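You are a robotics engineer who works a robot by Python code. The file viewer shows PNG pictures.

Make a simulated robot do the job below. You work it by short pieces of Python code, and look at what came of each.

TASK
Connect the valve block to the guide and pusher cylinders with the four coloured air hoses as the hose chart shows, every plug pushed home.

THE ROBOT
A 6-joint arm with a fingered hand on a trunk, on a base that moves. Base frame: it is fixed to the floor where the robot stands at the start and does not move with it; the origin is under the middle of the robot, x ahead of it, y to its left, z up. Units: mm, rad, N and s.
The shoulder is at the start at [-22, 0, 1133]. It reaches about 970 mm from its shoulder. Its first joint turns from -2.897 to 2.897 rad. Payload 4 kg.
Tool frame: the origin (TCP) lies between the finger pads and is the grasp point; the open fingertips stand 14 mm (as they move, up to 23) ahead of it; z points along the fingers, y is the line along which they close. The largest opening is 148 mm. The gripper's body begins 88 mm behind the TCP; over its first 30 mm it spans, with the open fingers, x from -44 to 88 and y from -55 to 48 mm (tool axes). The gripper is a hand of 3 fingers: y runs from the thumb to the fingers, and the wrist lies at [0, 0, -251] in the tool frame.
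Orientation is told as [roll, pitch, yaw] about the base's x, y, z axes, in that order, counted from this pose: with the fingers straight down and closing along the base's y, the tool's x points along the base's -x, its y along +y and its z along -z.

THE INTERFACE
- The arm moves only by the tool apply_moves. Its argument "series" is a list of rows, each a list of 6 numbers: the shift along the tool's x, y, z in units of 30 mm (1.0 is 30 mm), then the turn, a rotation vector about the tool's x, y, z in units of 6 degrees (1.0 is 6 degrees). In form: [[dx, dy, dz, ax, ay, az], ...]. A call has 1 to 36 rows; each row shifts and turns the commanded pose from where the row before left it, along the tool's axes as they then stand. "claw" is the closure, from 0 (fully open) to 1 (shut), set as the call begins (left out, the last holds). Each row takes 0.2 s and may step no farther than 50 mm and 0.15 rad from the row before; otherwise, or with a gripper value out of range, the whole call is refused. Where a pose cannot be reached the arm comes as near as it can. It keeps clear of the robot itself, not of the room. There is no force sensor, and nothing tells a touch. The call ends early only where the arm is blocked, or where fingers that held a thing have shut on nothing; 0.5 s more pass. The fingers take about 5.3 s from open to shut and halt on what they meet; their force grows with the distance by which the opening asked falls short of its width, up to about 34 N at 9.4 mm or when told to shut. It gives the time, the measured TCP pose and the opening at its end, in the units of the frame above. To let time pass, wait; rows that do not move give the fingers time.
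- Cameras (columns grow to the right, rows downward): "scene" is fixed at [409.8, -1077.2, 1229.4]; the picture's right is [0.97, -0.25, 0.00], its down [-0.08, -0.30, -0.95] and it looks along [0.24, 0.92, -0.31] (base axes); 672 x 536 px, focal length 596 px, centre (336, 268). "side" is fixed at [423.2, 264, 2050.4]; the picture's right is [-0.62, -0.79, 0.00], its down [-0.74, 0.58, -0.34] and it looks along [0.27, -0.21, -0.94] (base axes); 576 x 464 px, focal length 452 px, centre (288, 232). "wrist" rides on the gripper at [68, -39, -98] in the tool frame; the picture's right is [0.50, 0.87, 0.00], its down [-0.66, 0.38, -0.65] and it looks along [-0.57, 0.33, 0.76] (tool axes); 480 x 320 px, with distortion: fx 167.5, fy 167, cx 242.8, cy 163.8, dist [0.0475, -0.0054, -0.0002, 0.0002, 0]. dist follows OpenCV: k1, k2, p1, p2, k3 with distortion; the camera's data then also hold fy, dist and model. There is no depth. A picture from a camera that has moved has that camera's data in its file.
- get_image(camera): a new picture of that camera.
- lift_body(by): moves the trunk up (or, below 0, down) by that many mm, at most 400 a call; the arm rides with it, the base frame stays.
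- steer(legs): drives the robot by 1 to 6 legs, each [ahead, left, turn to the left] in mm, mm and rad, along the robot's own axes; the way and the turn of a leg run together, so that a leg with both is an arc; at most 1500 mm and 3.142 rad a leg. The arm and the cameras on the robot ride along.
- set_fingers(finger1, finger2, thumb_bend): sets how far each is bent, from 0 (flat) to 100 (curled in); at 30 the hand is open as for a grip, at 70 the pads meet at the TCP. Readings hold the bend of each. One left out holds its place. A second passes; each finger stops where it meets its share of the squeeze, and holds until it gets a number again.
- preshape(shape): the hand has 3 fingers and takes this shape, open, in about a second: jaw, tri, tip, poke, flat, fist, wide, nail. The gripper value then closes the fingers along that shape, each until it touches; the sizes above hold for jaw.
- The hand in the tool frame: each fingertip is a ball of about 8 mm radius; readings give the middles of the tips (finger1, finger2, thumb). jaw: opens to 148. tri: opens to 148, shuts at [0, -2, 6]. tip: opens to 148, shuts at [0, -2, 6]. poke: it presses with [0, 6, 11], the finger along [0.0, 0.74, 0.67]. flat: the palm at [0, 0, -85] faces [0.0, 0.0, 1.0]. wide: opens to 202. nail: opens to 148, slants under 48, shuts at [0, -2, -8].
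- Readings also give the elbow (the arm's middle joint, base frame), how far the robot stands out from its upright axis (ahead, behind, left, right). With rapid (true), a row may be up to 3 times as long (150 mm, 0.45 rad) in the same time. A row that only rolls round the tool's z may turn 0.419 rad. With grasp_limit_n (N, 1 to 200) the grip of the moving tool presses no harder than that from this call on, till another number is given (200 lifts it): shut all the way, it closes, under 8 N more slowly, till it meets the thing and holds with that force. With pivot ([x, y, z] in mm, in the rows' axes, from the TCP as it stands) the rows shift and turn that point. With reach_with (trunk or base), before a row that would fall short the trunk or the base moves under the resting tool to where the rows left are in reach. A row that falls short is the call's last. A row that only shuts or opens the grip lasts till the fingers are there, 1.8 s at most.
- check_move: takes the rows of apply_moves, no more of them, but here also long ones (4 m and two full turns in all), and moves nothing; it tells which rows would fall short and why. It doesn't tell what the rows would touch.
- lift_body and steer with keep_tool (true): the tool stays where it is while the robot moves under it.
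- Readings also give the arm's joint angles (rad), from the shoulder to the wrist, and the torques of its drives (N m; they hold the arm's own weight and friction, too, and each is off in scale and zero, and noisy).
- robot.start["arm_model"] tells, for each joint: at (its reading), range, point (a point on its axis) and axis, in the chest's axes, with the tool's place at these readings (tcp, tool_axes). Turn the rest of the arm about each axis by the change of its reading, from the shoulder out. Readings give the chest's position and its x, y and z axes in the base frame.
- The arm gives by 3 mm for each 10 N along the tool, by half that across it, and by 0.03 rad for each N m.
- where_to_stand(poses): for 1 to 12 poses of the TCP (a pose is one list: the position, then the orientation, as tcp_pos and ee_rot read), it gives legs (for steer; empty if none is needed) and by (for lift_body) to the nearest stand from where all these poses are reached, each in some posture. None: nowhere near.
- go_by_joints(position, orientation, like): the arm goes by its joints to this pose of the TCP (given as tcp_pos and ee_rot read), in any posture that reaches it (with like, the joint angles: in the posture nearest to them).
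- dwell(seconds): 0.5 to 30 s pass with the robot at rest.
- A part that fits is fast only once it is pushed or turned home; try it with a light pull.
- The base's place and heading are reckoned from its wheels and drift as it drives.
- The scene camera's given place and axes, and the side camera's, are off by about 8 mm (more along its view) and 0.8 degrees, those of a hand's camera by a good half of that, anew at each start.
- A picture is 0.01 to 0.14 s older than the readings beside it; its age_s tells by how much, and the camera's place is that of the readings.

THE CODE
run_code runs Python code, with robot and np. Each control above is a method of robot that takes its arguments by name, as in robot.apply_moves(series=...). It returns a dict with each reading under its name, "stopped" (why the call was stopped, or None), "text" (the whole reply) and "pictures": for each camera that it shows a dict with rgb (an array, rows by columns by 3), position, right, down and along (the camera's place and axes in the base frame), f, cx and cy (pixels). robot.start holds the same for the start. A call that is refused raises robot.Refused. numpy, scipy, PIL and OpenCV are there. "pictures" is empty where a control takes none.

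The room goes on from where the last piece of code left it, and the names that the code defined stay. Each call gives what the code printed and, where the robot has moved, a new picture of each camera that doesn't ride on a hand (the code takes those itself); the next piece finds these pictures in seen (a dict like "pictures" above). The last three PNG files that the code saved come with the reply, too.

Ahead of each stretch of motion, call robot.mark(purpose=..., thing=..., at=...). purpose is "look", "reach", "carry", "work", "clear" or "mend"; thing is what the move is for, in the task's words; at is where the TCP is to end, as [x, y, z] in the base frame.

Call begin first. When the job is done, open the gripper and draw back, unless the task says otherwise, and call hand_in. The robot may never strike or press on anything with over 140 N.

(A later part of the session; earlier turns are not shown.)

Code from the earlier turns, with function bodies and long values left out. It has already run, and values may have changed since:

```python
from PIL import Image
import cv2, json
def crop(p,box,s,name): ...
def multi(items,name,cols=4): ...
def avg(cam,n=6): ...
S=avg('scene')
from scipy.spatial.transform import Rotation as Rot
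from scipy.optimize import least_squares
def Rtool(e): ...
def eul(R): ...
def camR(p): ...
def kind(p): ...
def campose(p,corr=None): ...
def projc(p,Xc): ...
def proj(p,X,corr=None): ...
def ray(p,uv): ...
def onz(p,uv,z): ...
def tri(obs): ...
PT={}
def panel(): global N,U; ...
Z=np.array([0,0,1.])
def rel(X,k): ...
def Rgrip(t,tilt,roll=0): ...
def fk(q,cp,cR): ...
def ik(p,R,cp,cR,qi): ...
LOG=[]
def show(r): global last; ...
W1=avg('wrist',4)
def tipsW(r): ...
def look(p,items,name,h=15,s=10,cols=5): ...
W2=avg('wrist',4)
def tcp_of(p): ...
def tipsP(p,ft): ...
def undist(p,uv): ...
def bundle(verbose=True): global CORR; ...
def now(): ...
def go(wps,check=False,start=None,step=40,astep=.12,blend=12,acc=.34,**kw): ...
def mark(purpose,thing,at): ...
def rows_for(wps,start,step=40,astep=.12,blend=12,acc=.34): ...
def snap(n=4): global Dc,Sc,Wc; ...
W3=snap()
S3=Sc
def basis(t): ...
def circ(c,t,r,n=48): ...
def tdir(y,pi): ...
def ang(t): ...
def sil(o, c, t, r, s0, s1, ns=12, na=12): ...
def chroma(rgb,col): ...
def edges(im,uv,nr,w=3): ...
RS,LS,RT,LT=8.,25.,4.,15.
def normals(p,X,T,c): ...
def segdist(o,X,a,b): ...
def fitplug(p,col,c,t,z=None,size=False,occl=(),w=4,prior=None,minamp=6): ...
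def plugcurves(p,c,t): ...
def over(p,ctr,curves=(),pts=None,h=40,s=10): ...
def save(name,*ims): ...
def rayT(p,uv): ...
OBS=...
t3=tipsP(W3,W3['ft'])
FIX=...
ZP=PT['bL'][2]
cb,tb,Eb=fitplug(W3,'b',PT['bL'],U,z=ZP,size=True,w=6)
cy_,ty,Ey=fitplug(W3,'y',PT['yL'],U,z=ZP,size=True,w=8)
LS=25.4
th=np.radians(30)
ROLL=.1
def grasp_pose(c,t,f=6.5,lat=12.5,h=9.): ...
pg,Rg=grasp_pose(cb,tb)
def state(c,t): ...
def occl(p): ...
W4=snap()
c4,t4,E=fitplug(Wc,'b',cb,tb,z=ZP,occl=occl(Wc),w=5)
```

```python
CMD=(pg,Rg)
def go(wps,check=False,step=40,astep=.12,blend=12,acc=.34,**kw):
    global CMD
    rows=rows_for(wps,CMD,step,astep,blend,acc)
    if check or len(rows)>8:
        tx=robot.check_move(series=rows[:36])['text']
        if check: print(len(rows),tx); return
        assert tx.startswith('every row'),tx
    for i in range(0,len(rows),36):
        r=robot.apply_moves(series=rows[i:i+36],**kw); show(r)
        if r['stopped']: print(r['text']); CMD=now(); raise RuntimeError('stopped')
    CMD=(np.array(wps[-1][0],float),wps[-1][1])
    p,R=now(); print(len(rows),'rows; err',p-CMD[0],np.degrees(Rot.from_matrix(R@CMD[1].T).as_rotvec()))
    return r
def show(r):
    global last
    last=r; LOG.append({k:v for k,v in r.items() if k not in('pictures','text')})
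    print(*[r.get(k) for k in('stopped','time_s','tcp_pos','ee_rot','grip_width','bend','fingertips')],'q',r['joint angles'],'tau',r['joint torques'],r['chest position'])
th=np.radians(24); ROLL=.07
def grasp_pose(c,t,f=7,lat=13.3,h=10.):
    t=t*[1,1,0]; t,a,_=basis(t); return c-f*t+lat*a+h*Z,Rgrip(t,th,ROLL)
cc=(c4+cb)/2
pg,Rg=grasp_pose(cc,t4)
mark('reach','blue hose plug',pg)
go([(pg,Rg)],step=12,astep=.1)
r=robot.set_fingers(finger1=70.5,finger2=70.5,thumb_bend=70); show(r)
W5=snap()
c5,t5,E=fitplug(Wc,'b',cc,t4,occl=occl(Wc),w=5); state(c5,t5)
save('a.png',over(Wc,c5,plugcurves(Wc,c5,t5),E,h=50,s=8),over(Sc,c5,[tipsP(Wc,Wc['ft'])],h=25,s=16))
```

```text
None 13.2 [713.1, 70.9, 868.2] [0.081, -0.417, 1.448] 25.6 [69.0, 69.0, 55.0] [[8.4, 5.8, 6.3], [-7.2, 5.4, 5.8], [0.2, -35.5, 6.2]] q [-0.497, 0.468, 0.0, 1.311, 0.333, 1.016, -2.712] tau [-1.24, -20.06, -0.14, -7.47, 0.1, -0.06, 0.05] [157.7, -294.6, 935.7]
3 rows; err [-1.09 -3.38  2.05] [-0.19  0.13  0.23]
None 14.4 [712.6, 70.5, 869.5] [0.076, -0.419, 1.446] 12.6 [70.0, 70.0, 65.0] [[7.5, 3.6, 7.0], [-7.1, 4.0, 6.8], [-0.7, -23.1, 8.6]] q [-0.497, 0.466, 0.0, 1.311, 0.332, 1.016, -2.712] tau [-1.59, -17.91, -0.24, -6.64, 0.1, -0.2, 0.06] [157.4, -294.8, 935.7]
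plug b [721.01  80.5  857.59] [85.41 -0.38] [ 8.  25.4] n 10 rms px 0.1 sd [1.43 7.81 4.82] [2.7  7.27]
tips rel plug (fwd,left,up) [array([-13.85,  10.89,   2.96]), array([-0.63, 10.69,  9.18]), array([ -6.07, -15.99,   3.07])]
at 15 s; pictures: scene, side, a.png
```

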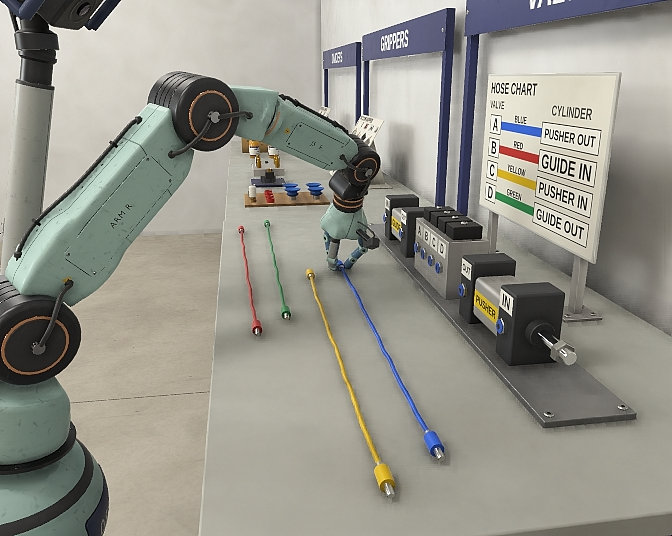

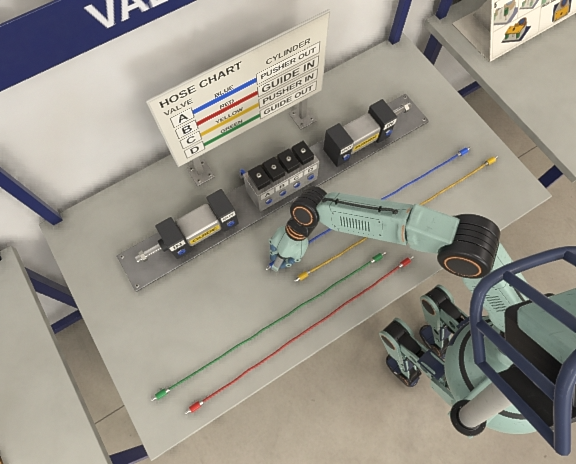

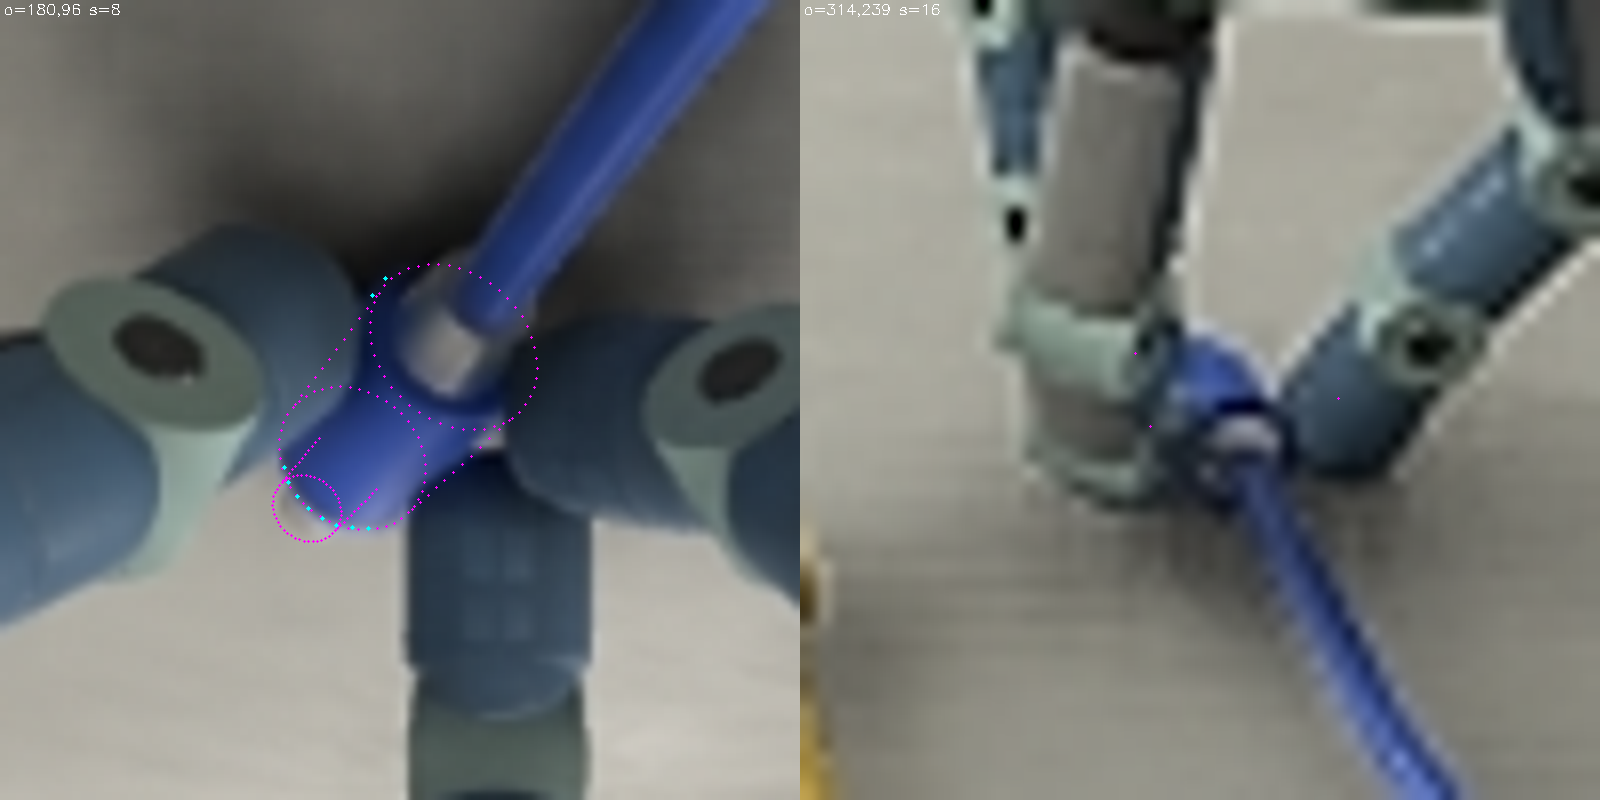

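```python
mark('carry','blue hose plug',PT['A']-45*N+12*U+8*Z)
go([(CMD[0]+35*Z,CMD[1])],step=12)
W6=snap()
def toT(p,c,t): o,R=tcp_of(p); return R.T@(c-o),R.T@t
def toB(p,c,t): o,R=tcp_of(p); return o+R@c,R@t
c6,t6=toB(Wc,*toT(W5,c5,t5))
save('a.png',over(W5,c5,h=28,s=14),over(Wc,c6,h=28,s=14)); save('b.png',over(Sc,c6,h=25,s=16),over(Dc,c6,h=25,s=16))
```

```text
None 16.3 [714.7, 72.3, 901.4] [0.08, -0.418, 1.447] 12.9 [70.0, 69.0, 65.0] [[6.3, 2.4, 5.7], [-8.1, 4.5, 6.9], [0.1, -23.7, 8.5]] q [-0.503, 0.449, 0.0, 1.243, 0.314, 1.096, -2.674] tau [-1.46, -20.53, -0.05, -8.16, 0.41, -0.14, -0.01] [157.8, -294.6, 935.7]
5 rows; err [ 0.8  -2.28  1.38] [-0.1   0.07  0.21]
at 16 s; pictures: scene, side, a.png, b.png
```

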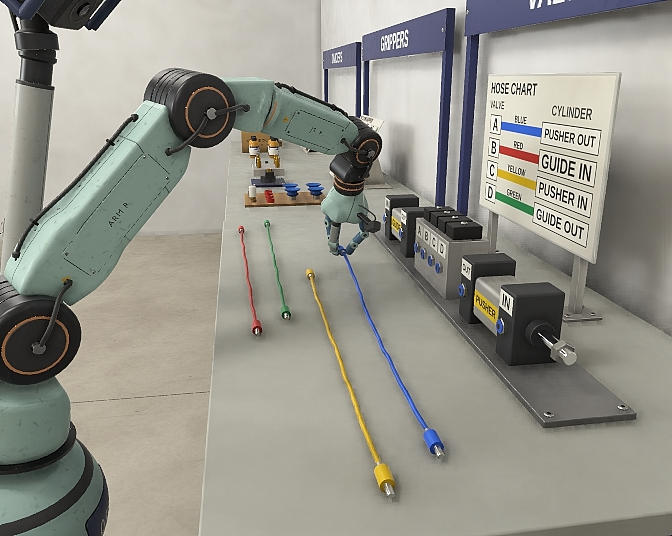

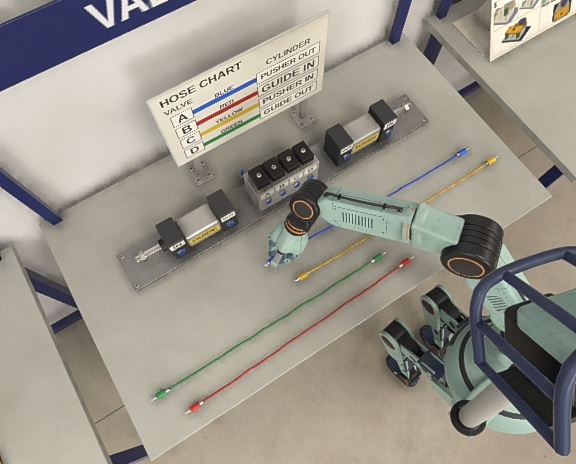

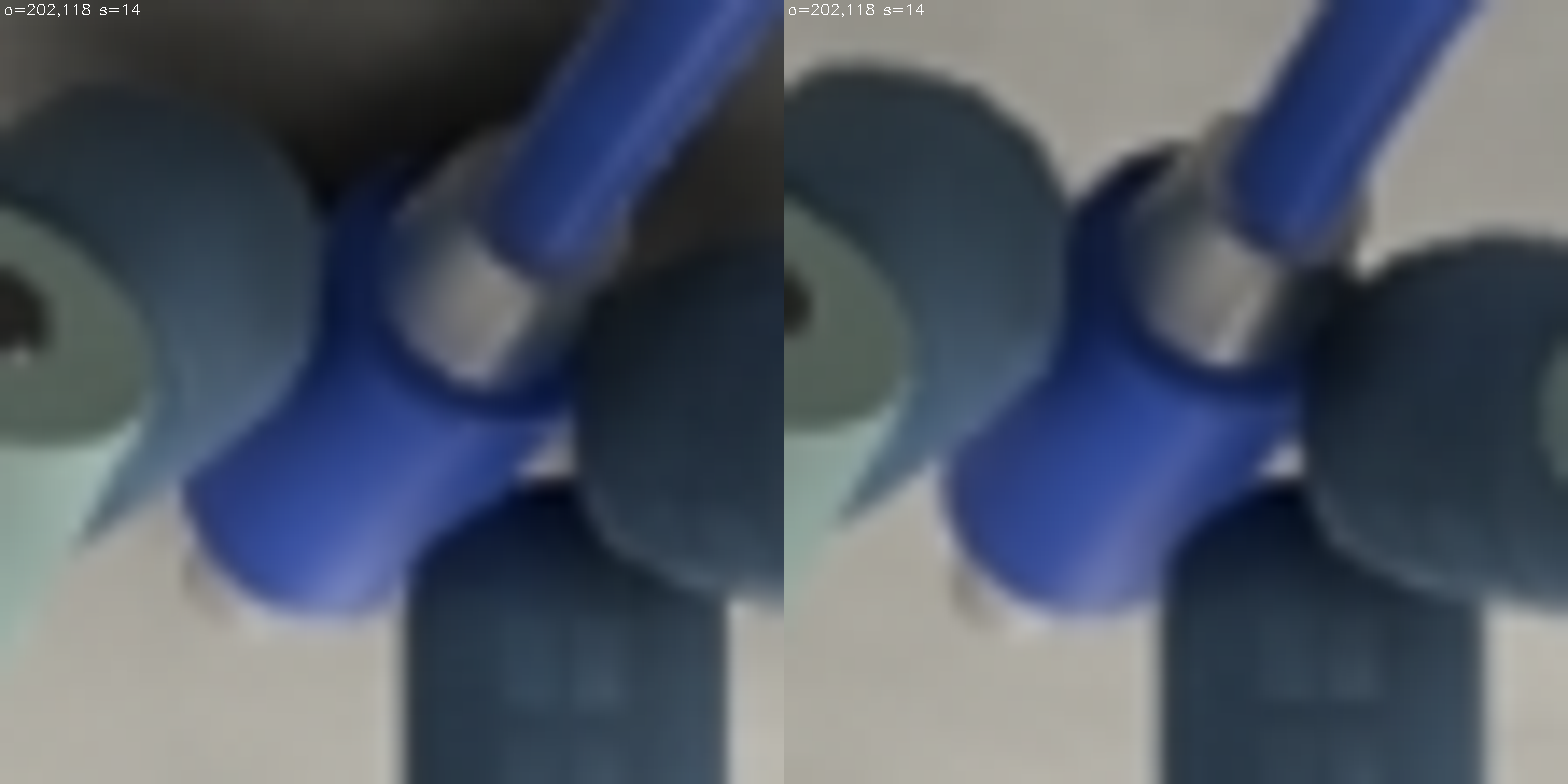

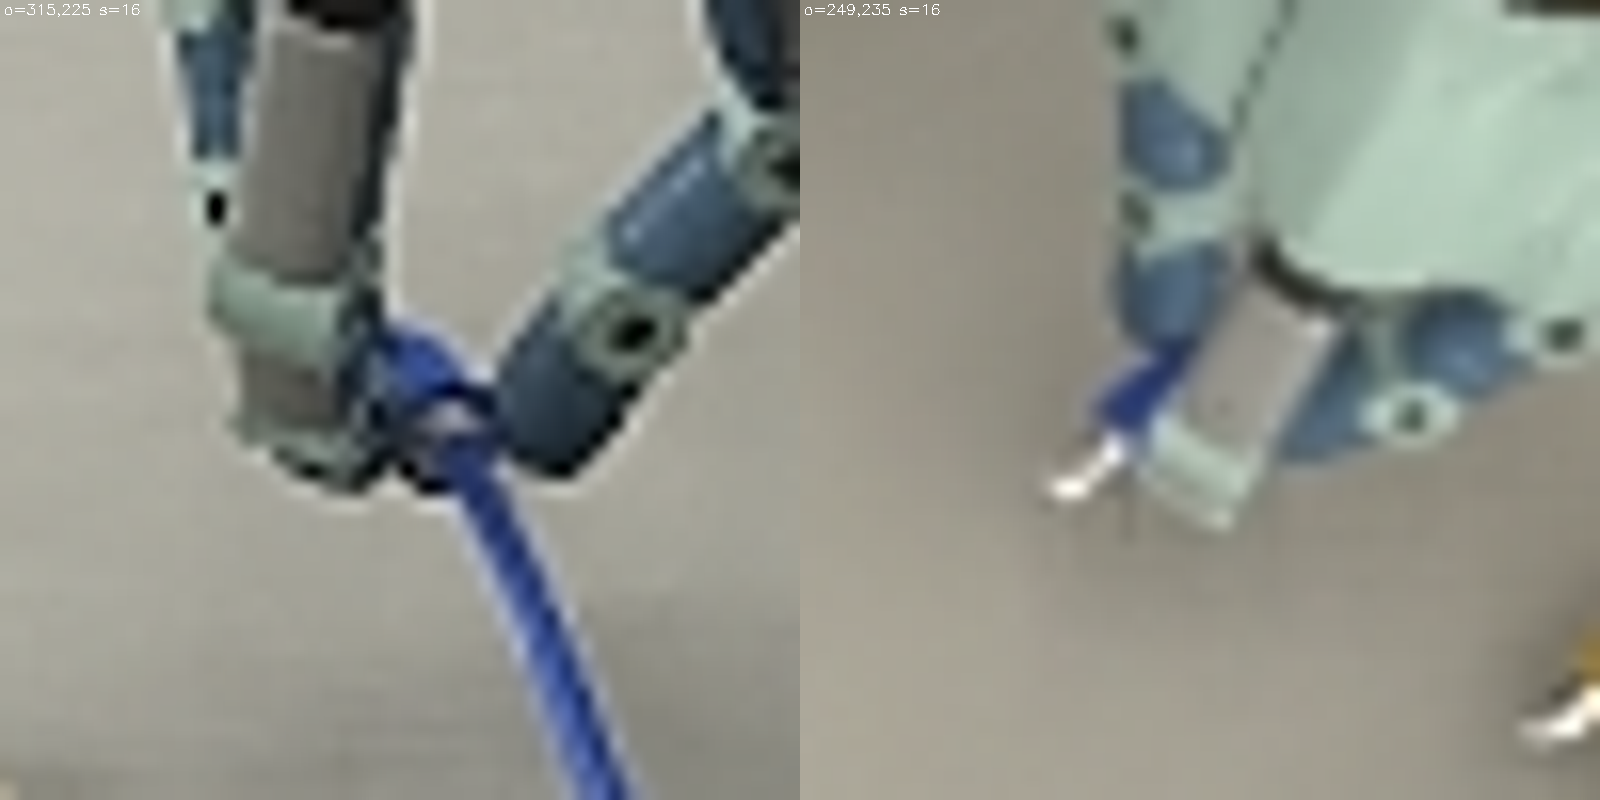

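```python
RF,LF,RH=5.4,9.,3.4
def arc(o,c,t,r,frac=.8,n=10,back=False):
    t,a,b=basis(t); v=o-c; ph0=np.arctan2(v@b,v@a)+(np.pi if back else 0); ph=ph0+np.linspace(-1,1,n)*frac*np.pi/2
    e=lambda ph:np.outer(np.cos(ph),a)+np.outer(np.sin(ph),b)
    return c+r*e(ph),e(ph+np.pi/2)
def model(o,y):
    c=y[:3];t=tdir(*y[3:5]); rf,lf,rh=y[5:8]
    X,T,Lb=sil(o,c,t,RS,-LS/2,LS/2,ns=16,na=16); C=np.tile(c,(len(X),1))
    for lab,(s_,r_,fr) in zip((4,5,6),((-LS/2,rf,.8),(-LS/2-lf,rh,.8),(-LS/2,RS,.55))):
        x,tt=arc(o,c+s_*t,t,r_,fr); X=np.r_[X,x];T=np.r_[T,tt];Lb=np.r_[Lb,[lab]*len(x)];C=np.r_[C,np.tile(c+s_*t,(len(x),1))]
    return X,T,Lb,C
def relchroma(rgb,col): return 150*chroma(rgb,col)/(rgb.astype(float).max(2)+15)
def fit2(p,col,c,t,z=None,size=False,oc=None,w=4,prior=None,fixed=False):
    ims={k:chroma(p['rgb'],col) for k in range(4)}; ims[4]=-relchroma(p['rgb'],col); ims[5]=chroma(p['rgb'],col); ims[6]=-p['rgb'].astype(float).max(2)
    oc=occl(p) if oc is None else oc
    o,_=campose(p); x=np.r_[c,ang(t),RF,LF,RH]; x0=x.copy()
    for it in range(6):
        tt=tdir(*x[3:5]); X,T,Lb,C=model(o,x); uv,nr=normals(p,X,T,C); d=np.zeros(len(X));amp=d.copy()
        for k in ims:
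            m=Lb==k; d[m],amp[m]=edges(ims[k],uv[m],nr[m],(w if it<2 else 2 if it<4 else 1.2) if k!=6 else 1.2)
        ok=(amp>5)&((Lb>3)|(segdist(o,X,x[:3]-tt*(LS/2+2),x[:3]-tt*50)>6.4))
        if it<3: ok&=Lb!=6
        for a,b,r in oc: ok&=segdist(o,X,a,b)>r
        E=uv+nr*d[:,None]; sg=np.where(Lb>3,.45,.3); bias=np.where(Lb==6,B6,0)
        def f(y):
            X=model(o,y)[0]; r=[((np.sum((proj(p,X)-E)*nr,1)-bias)/sg)[ok],(y[5:]-x0[5:])/(3 if size else .005),(y[:5]-x0[:5])/np.array([10,10,10,.3,.3])*(1e4 if fixed else 1)]
            if z is not None: r+=[[(y[2]-z)/.02,y[4]/.001]]
            if prior: r.append(prior(y))
            return np.concatenate(r)
        s=least_squares(f,x,loss='soft_l1',x_scale='jac'); x=s.x
    sd=np.sqrt(np.diag(np.linalg.pinv(s.jac.T@s.jac))); res=s.fun[:ok.sum()]*sg[ok]
    print('plug',col,x[:3],np.degrees(x[3:5]),x[5:] if size else '','sd',sd[:3],np.degrees(sd[3:5]),'rms',round(np.sqrt(np.mean(res**2)),2),{int(k):(int((Lb[ok]==k).sum()),round(float(res[Lb[ok]==k].mean()),2)) for k in set(Lb[ok])})
    return x[:3],tdir(*x[3:5]),E[ok]
def occl(p):
    t,R=tcp_of(p); out=[]
    for f,az in zip(p['ft'],(30,150,270)):
        e=np.array([np.cos(np.radians(az)),np.sin(np.radians(az)),0]); f=np.array(f); r=f@e
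        dip=e*(20+.667*r)+[0,0,-6.1-.25*r]
        out+=[(t+R@f,t+R@dip,9.3)]
    return out
B6=0
fit2(W3,'b',cb,tb,z=ZP,size=True,w=2,fixed=True);fit2(W3,'y',cy_,ty,z=ZP,size=True,w=3,fixed=True);_,_,E4=fit2(W4,'b',c4,t4,z=ZP,size=True,w=2,fixed=True)
c6,t6,E=fit2(W6,'b',c6+[1.5,0,0],t6)
save('a.png',over(W4,c4,plugcurves(W4,c4,t4),E4,h=28,s=14),over(W6,c6,plugcurves(W6,c6,t6),E,h=28,s=14))
```

```text
plug b [728.34  80.21 856.21] [83.92 -0.  ] [4.9  7.8  2.56] sd [0. 0. 0.] [0. 0.] rms 0.38 {0: (16, -0.04), 1: (16, 0.01), 2: (16, 0.02), 3: (4, -0.05), 4: (10, 0.03), 5: (10, 0.04), 6: (9, 0.96)}
plug y [647.5   39.56 856.21] [84.57 -0.  ] [4.09 7.9  0.71] sd [0. 0. 0.] [0. 0.] rms 0.36 {0: (16, 0.12), 1: (16, 0.1), 2: (16, 0.12), 3: (4, 0.23), 4: (10, 0.07), 5: (10, 0.02), 6: (6, 1.0)}
plug b [727.01  79.03 856.21] [84.52 -0.01] [5.18 5.61 2.02] sd [0. 0. 0.] [0. 0.] rms 0.37 {0: (16, -0.01), 1: (16, 0.04), 2: (16, 0.09), 3: (4, 0.5), 4: (10, -0.03), 5: (10, 0.05), 6: (9, 0.78)}
plug b [722.62  88.14 886.46] [87.87  4.1 ]  sd [0.38 2.29 1.22] [0.46 1.01] rms 0.38 {2: (15, -0.0), 3: (2, -0.36), 4: (8, -0.01), 5: (10, -0.18), 6: (6, 0.34)}
at 16 s; pictures: a.png
```

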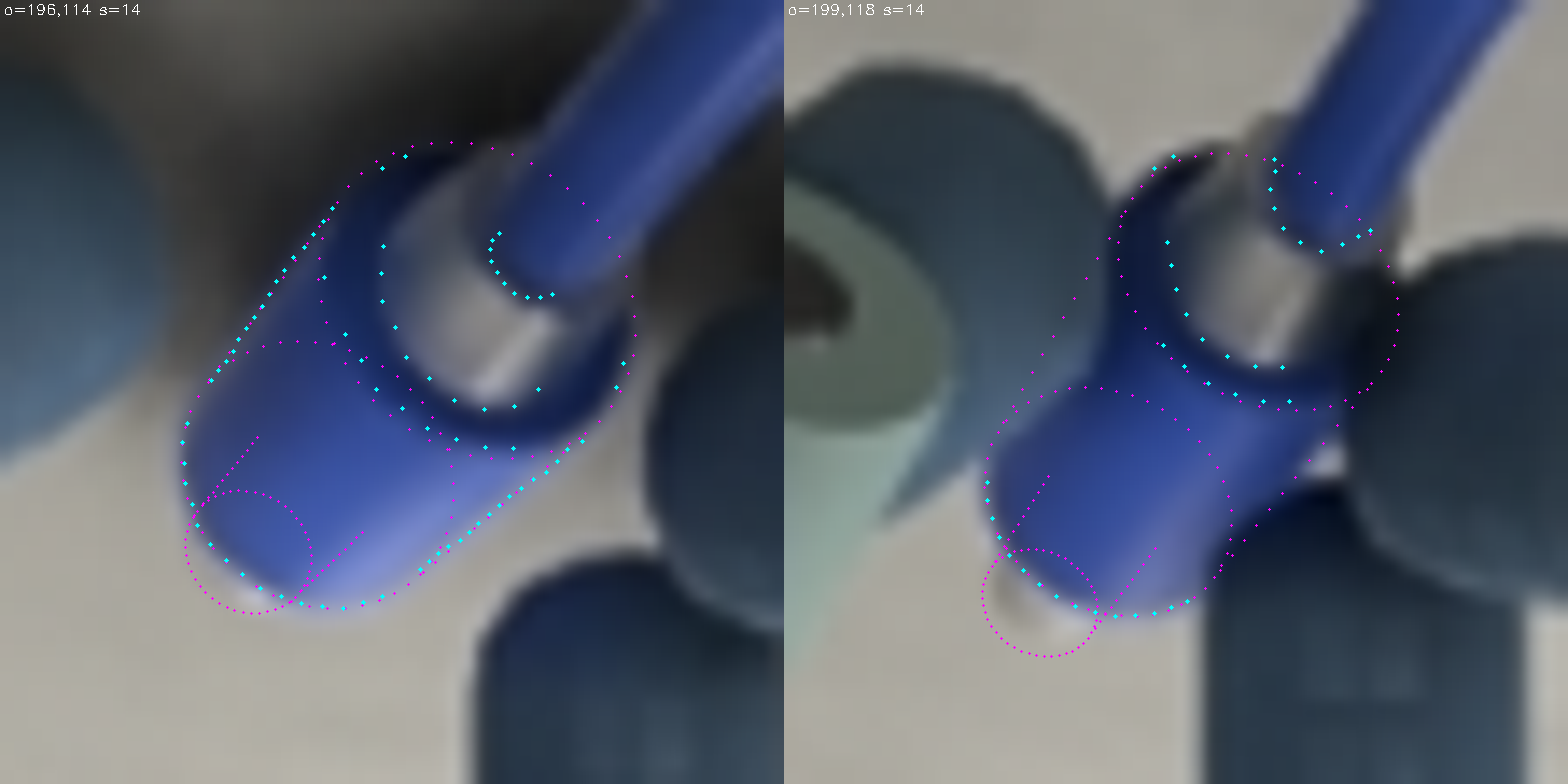

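```python
RF,LF,RH,B6=5.05,7.3,2.55,.8
def axprior(c,t,s=.5): return lambda y:[((y[:3]-c)@t)/s]
fit2(W4,'b',c4,t4,prior=axprior(cc,t4),w=2)
c5,t5,E5=fit2(W5,'b',c5,t5,prior=axprior(cc,t4))
cp,tp=toB(W6,*toT(W5,c5,t5)); print(cp,np.degrees(ang(tp)))
c6,t6,E=fit2(W6,'b',cp+[1.5,0,0],tp,prior=axprior(cp,tp)); state(c6,t6)
save('a.png',over(W5,c5,plugcurves(W5,c5,t5),E5,h=28,s=14),over(W6,c6,plugcurves(W6,c6,t6),E,h=28,s=14))
save('b.png',over(Sc,c6,plugcurves(Sc,c6,t6),h=20,s=20),over(Dc,c6,plugcurves(Dc,c6,t6),h=20,s=20))
```

```text
plug b [726.94  79.81 855.93] [84.27 -0.54]  sd [0.06 0.4  0.17] [0.26 0.28] rms 0.28 {0: (16, -0.07), 1: (16, -0.02), 2: (16, 0.01), 3: (4, 0.25), 4: (10, -0.03), 5: (10, 0.08), 6: (9, 0.23)}
plug b [721.17  80.36 857.67] [86.7 -1. ]  sd [0.12 0.51 0.29] [0.41 0.36] rms 0.53 {0: (3, 0.07), 2: (13, 0.0), 3: (1, -0.2), 4: (8, 0.18), 5: (10, 0.06), 6: (8, -0.22)}
[722.05  80.82 890.41] [86.79 -1.09]
plug b [723.76  81.2  890.29] [88.63  0.49]  sd [0.16 0.73 0.4 ] [0.39 0.42] rms 0.22 {2: (14, 0.03), 3: (2, 0.35), 4: (8, -0.13), 5: (10, -0.01), 6: (6, 0.27)}
tips rel plug (fwd,left,up) [array([-12.97,  12.14,   4.84]), array([ 0.81, 12.96,  9.59]), array([ -7.97, -14.3 ,   2.9 ])]
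at 16 s; pictures: a.png, b.png
```

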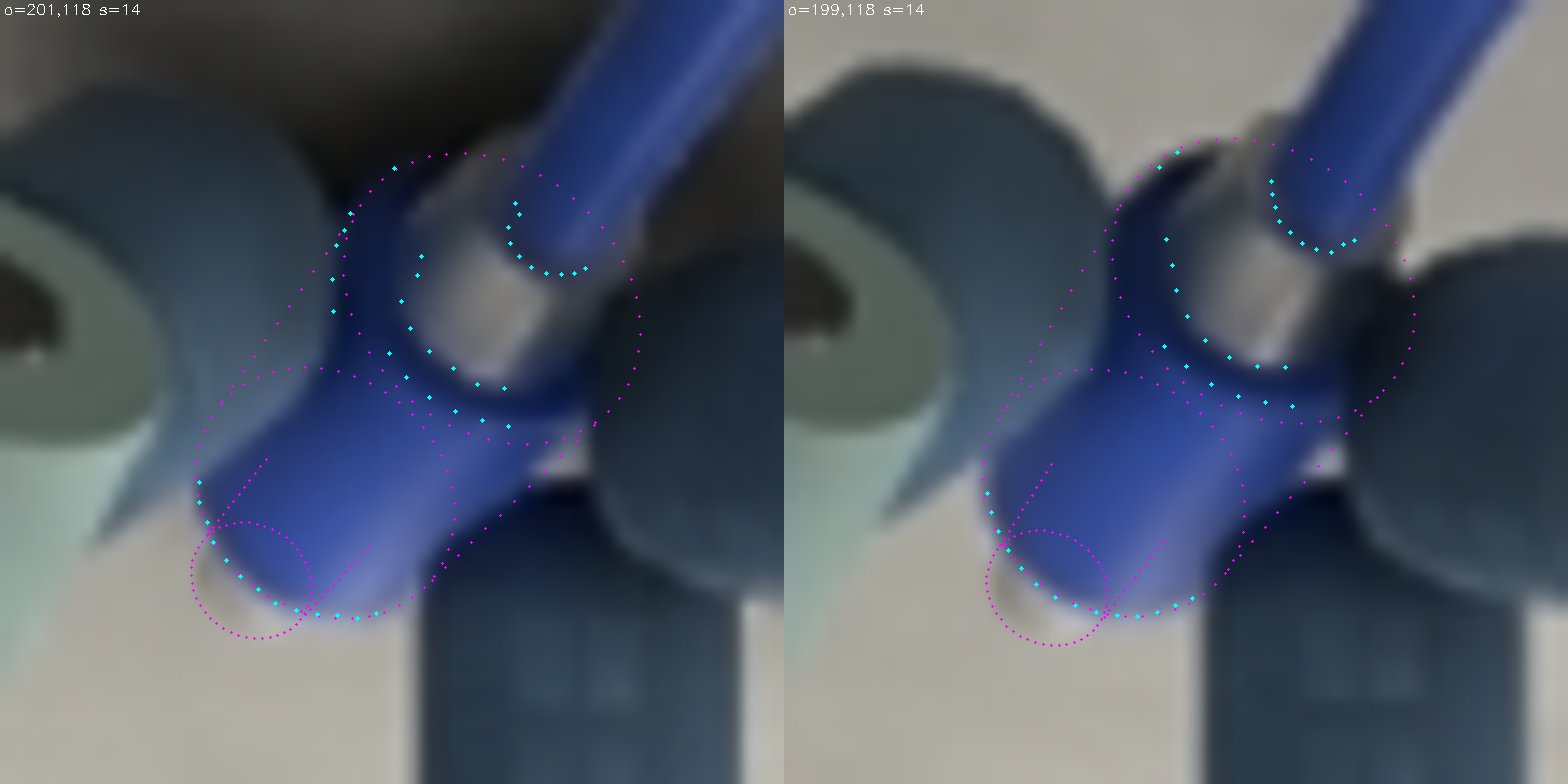

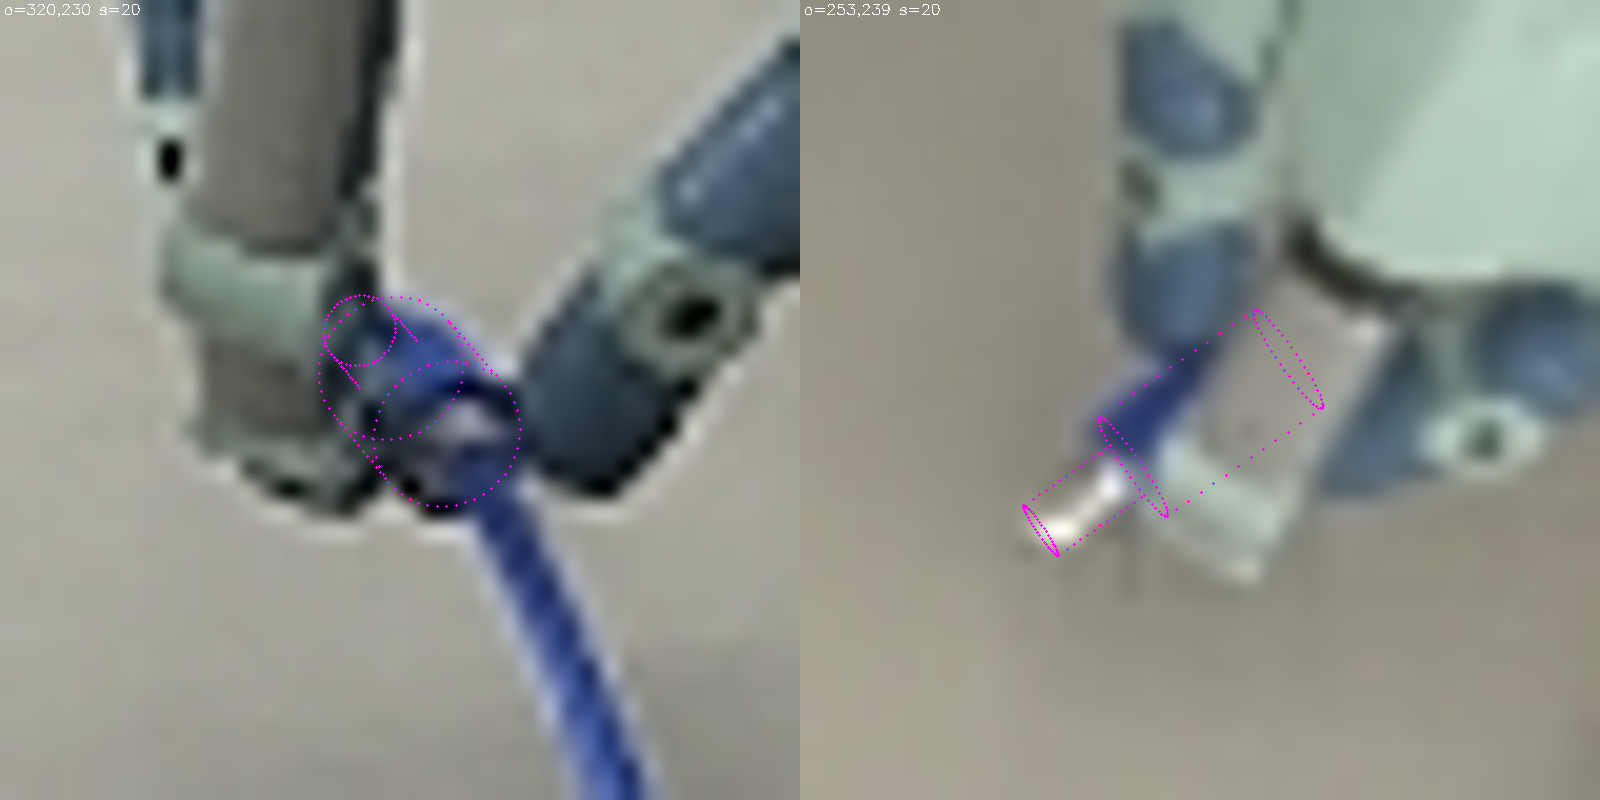

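```python
def align(a,b):
    v=np.cross(a,b); return Rot.from_rotvec(v/max(np.linalg.norm(v),1e-12)*np.arctan2(np.linalg.norm(v),a@b)).as_matrix()
def ins_pose(port,gap,hand,R=None):
    cT,tT=hand
    if R is None: R=Rgrip(N,th,0)
    R=align(R@tT,N)@R
    return port-N*(gap+LT+LS/2)-R@cT,R
HAND=toT(W6,c6,t6); print(HAND)
pi_,Ri=ins_pose(PT['A'],22,HAND)
mark('carry','blue hose plug',pi_)
go([(pi_,Ri)])
W7=snap()
cp,tp=toB(Wc,*HAND)
c7,t7,E=fit2(Wc,'b',cp,tp,prior=axprior(cp,tp)); state(c7,t7); print('tip rel port',rel(c7+t7*(LS/2+LT),'A'),np.degrees(ang(t7)-ang(N)))
def portc(k,X=None):
    X=PT[k] if X is None else X; return [circ(X,N,4.5),circ(X,N,10)]
crop(Wc,(0,0,480,320),3,'a.png')
save('b.png',over(Wc,PT['A'],plugcurves(Wc,c7,t7)+portc('A')+portc('B'),E,h=56,s=9))
save('c.png',over(Sc,c7+20*N,plugcurves(Sc,c7,t7)+portc('A'),h=22,s=18),over(Dc,c7+20*N,plugcurves(Dc,c7,t7)+portc('A'),h=22,s=18))
```

```text
(array([-4.73, -9.13, 14.88]), array([-0.91,  0.07,  0.4 ]))
None 19.8 [800.2, 7.4, 923.2] [0.002, -0.414, -0.161] 8.2 [70.0, 70.0, 66.0] [[7.8, 3.5, 6.3], [-7.4, 5.3, 5.6], [-0.1, -18.8, 8.4]] q [-0.613, 0.473, 0.0, 1.161, -0.469, 1.049, -0.649] tau [-1.9, -21.39, -0.15, -7.43, -0.4, -0.33, 0.01] [157.7, -294.6, 935.7]
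16 rows; err [ 0.76 -1.87  0.39] [ 0.14 -0.    0.01]
numpy/_core/fromnumeric.py:3860: RuntimeWarning: Mean of empty slice.
  return _methods._mean(a, axis=axis, dtype=dtype,
numpy/_core/_methods.py:144: RuntimeWarning: invalid value encountered in scalar divide
  ret = ret.dtype.type(ret / rcount)
plug b [809.86  -3.11 909.77] [-5.26 -0.01]  sd [ 1.04  9.96 10.  ] [17.19 17.19] rms nan {}
tips rel plug (fwd,left,up) [array([-14.02,  13.62,   2.85]), array([-0.29, 14.46,  9.6 ]), array([-7.49, -9.19,  4.05])]
tip rel port [-21.07  -1.75   0.36] [ 0.01 -0.01]
at 20 s; pictures: scene, side, a.png, b.png, c.png
```

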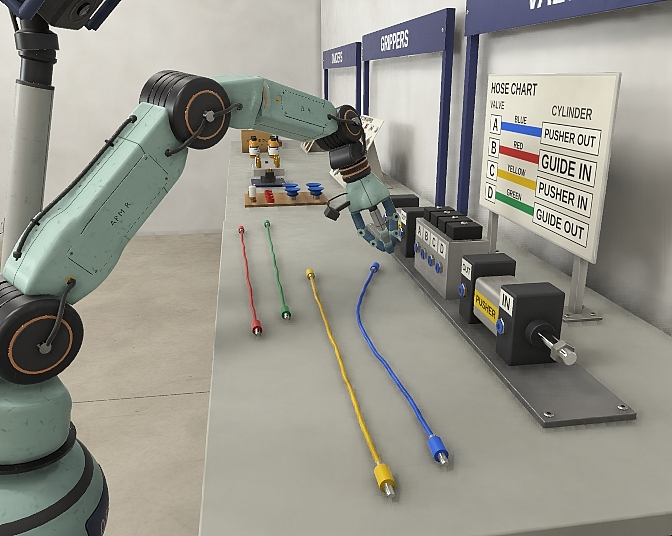

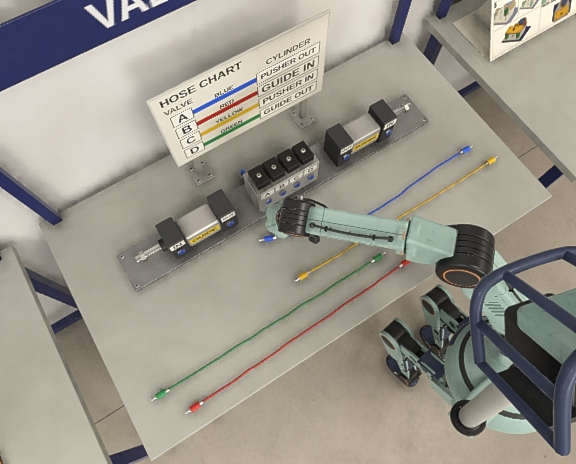

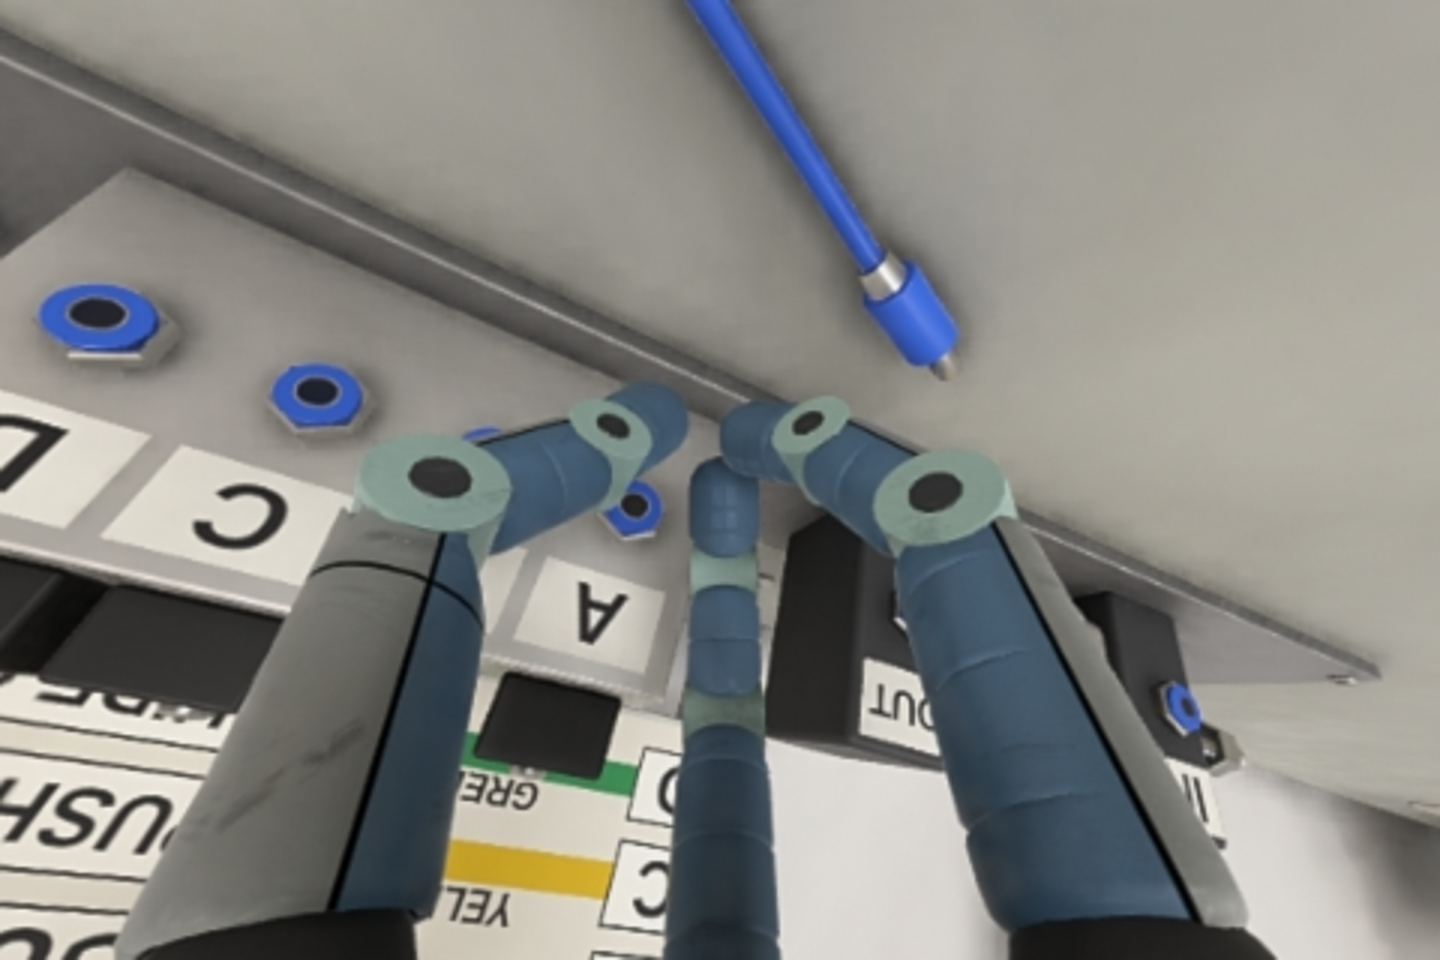

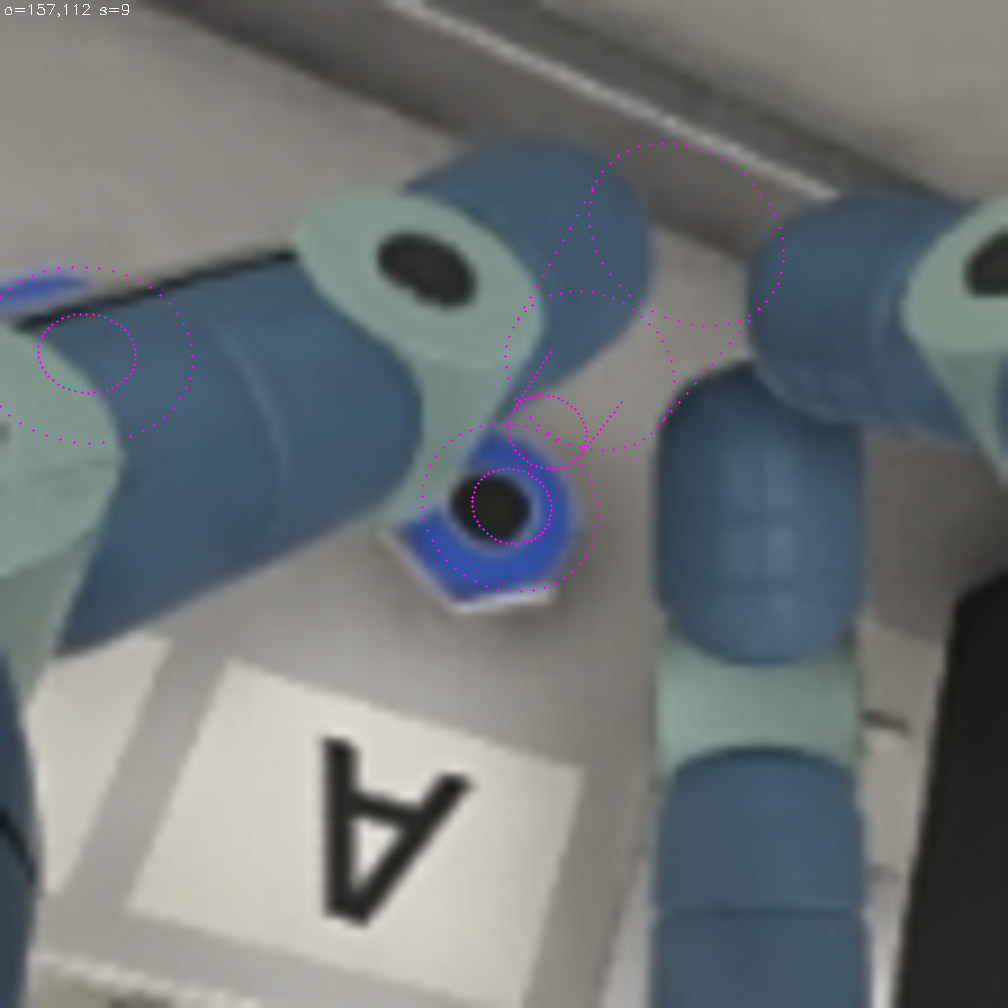

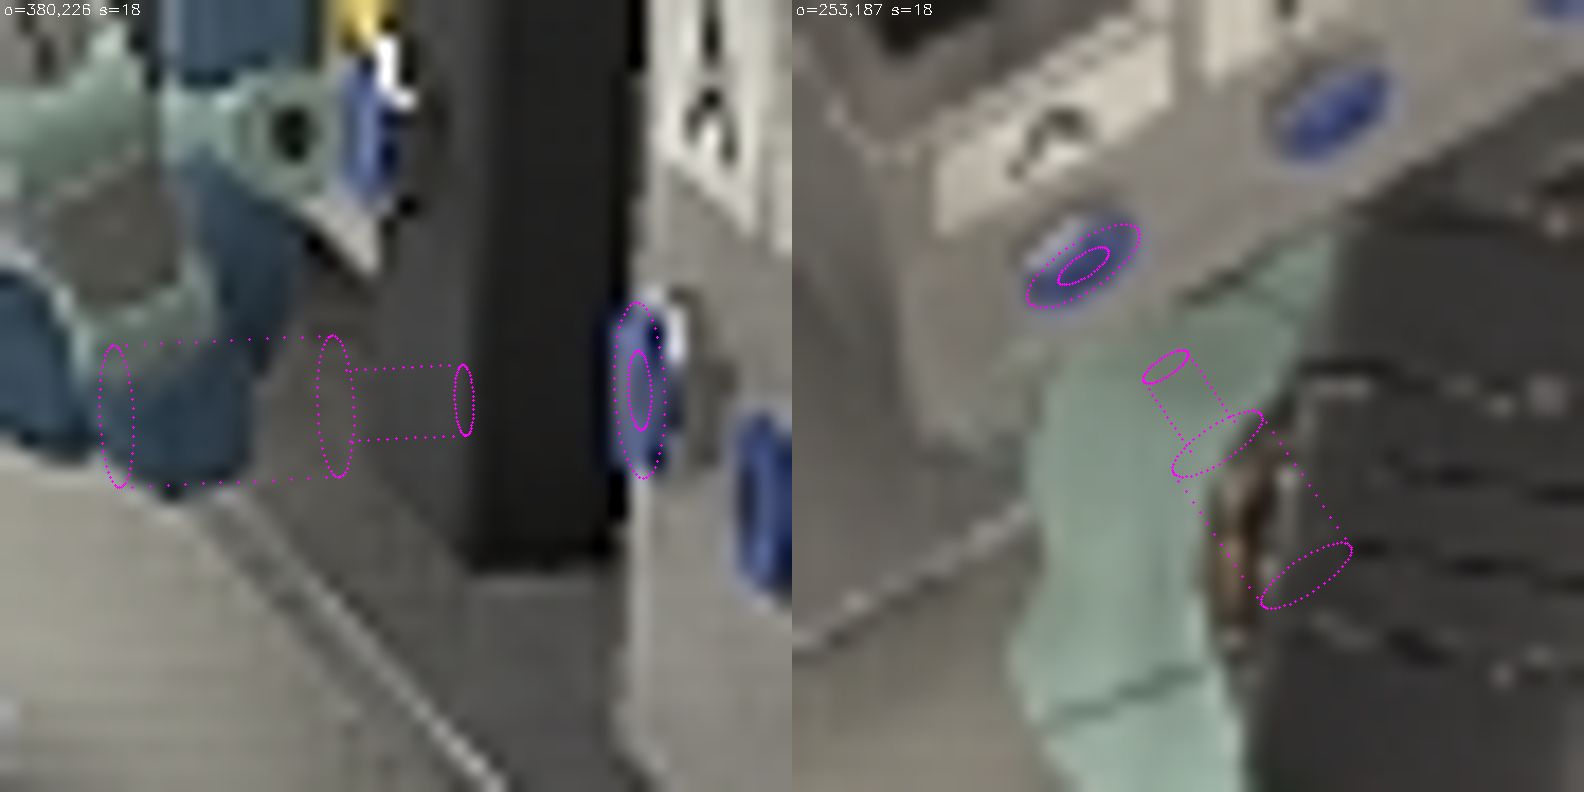

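```python
def darkc(p,uv,h=12):
    g=p['rgb'].astype(float)[...,1]; x0,y0=int(uv[0])-h,int(uv[1])-h; a=cv2.resize(g[y0:y0+2*h,x0:x0+2*h],None,fx=8,fy=8,interpolation=cv2.INTER_CUBIC)
    c=a[8*h-24:8*h+24,8*h-24:8*h+24]; iy,ix=np.unravel_index(np.argmin(c),c.shape); lo=c.min()
    n,l=cv2.connectedComponents((a<lo+22).astype(np.uint8)); m=l==l[8*h-24+iy,8*h-24+ix]; ys,xs=np.nonzero(m); return np.array([x0+(xs.mean()+.5)/8,y0+(ys.mean()+.5)/8]),m.sum()/64
for nm,w,g in(('W3',W3,[(175.7,132.2),(102.3,152.7),(273.3,139.7),(316.3,163)]),('W5',W5,[(200,139.5),(142,158),(272,142),(313,164)]),('W6',W6,[(198,139),(141,158),(268,141),(311,164)]),('W7',W7,[(204,141.3),(146.7,159),(269,141),(312,164)])):
    out=[]
    for uv,n,off,h in zip(g,[np.array([1,0,0])]*2+[np.array([.5,-.866,0])]*2,(9.2,10,8.8,9.5),(9,16,8,13)):
        c,a=darkc(w,uv,h); o,d=rayT(w,c); X=o+d*(off-o@n)/(d@n)-off*n; out.append(f"{c} a={a:.0f} r={np.hypot(*X[:2]):.1f} z={X[2]:.1f}")
    print(nm,*out,sep=' | ')
save('a.png',*[np.array(Image.fromarray(w['rgb']).crop((110,0,370,230)).resize((650,575),Image.BICUBIC)) for w in(W5,W6,W7)])
def topview(p,z,name=None,x=(430,950),y=(-700,600),s=1.2):
    xs=np.arange(x[1],x[0],-1/s);ys=np.arange(y[1],y[0],-1/s); X=np.stack(list(np.meshgrid(xs,ys,indexing='ij'))+[np.full((len(xs),len(ys)),z)],-1)
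    uv=(proj(p,X)-.5).astype(np.float32); a=cv2.remap(p['rgb'],uv[...,0],uv[...,1],cv2.INTER_CUBIC)
    if name: Image.fromarray(a).save(name)
    return a
Image.fromarray(np.vstack([topview(S,852,x=(550,850),y=(-700,200),s=1.6),topview(Sc,852,x=(550,850),y=(-700,200),s=1.6)])).save('b.png')
```

```text
W3 | [175.98 132.57] a=73 r=43.1 z=-14.9 | [102.18 153.21] a=340 r=59.3 z=-43.9 | [273.32 139.93] a=52 r=26.7 z=-8.5 | [316.46 163.29] a=186 r=41.4 z=-38.4
W5 | [199.78 139.46] a=54 r=31.1 z=-11.9 | [141.6 158.2] a=222 r=48.7 z=-40.0 | [272.32 142.33] a=50 r=25.8 z=-10.3 | [314.33 164.97] a=176 r=40.4 z=-38.9
W6 | [198.03 138.34] a=55 r=32.2 z=-11.6 | [140.11 157.85] a=226 r=49.2 z=-40.1 | [267.98 142.35] a=50 r=23.4 z=-8.5 | [309.95 165.16] a=179 r=38.9 z=-38.1
W7 | [204.49 141.95] a=47 r=28.3 z=-12.3 | [146.94 159.29] a=195 r=47.0 z=-39.7 | [269.25 140.96] a=42 r=24.3 z=-7.7 | [311.65 164.16] a=163 r=39.6 z=-37.9
at 20 s; pictures: a.png, b.png
```

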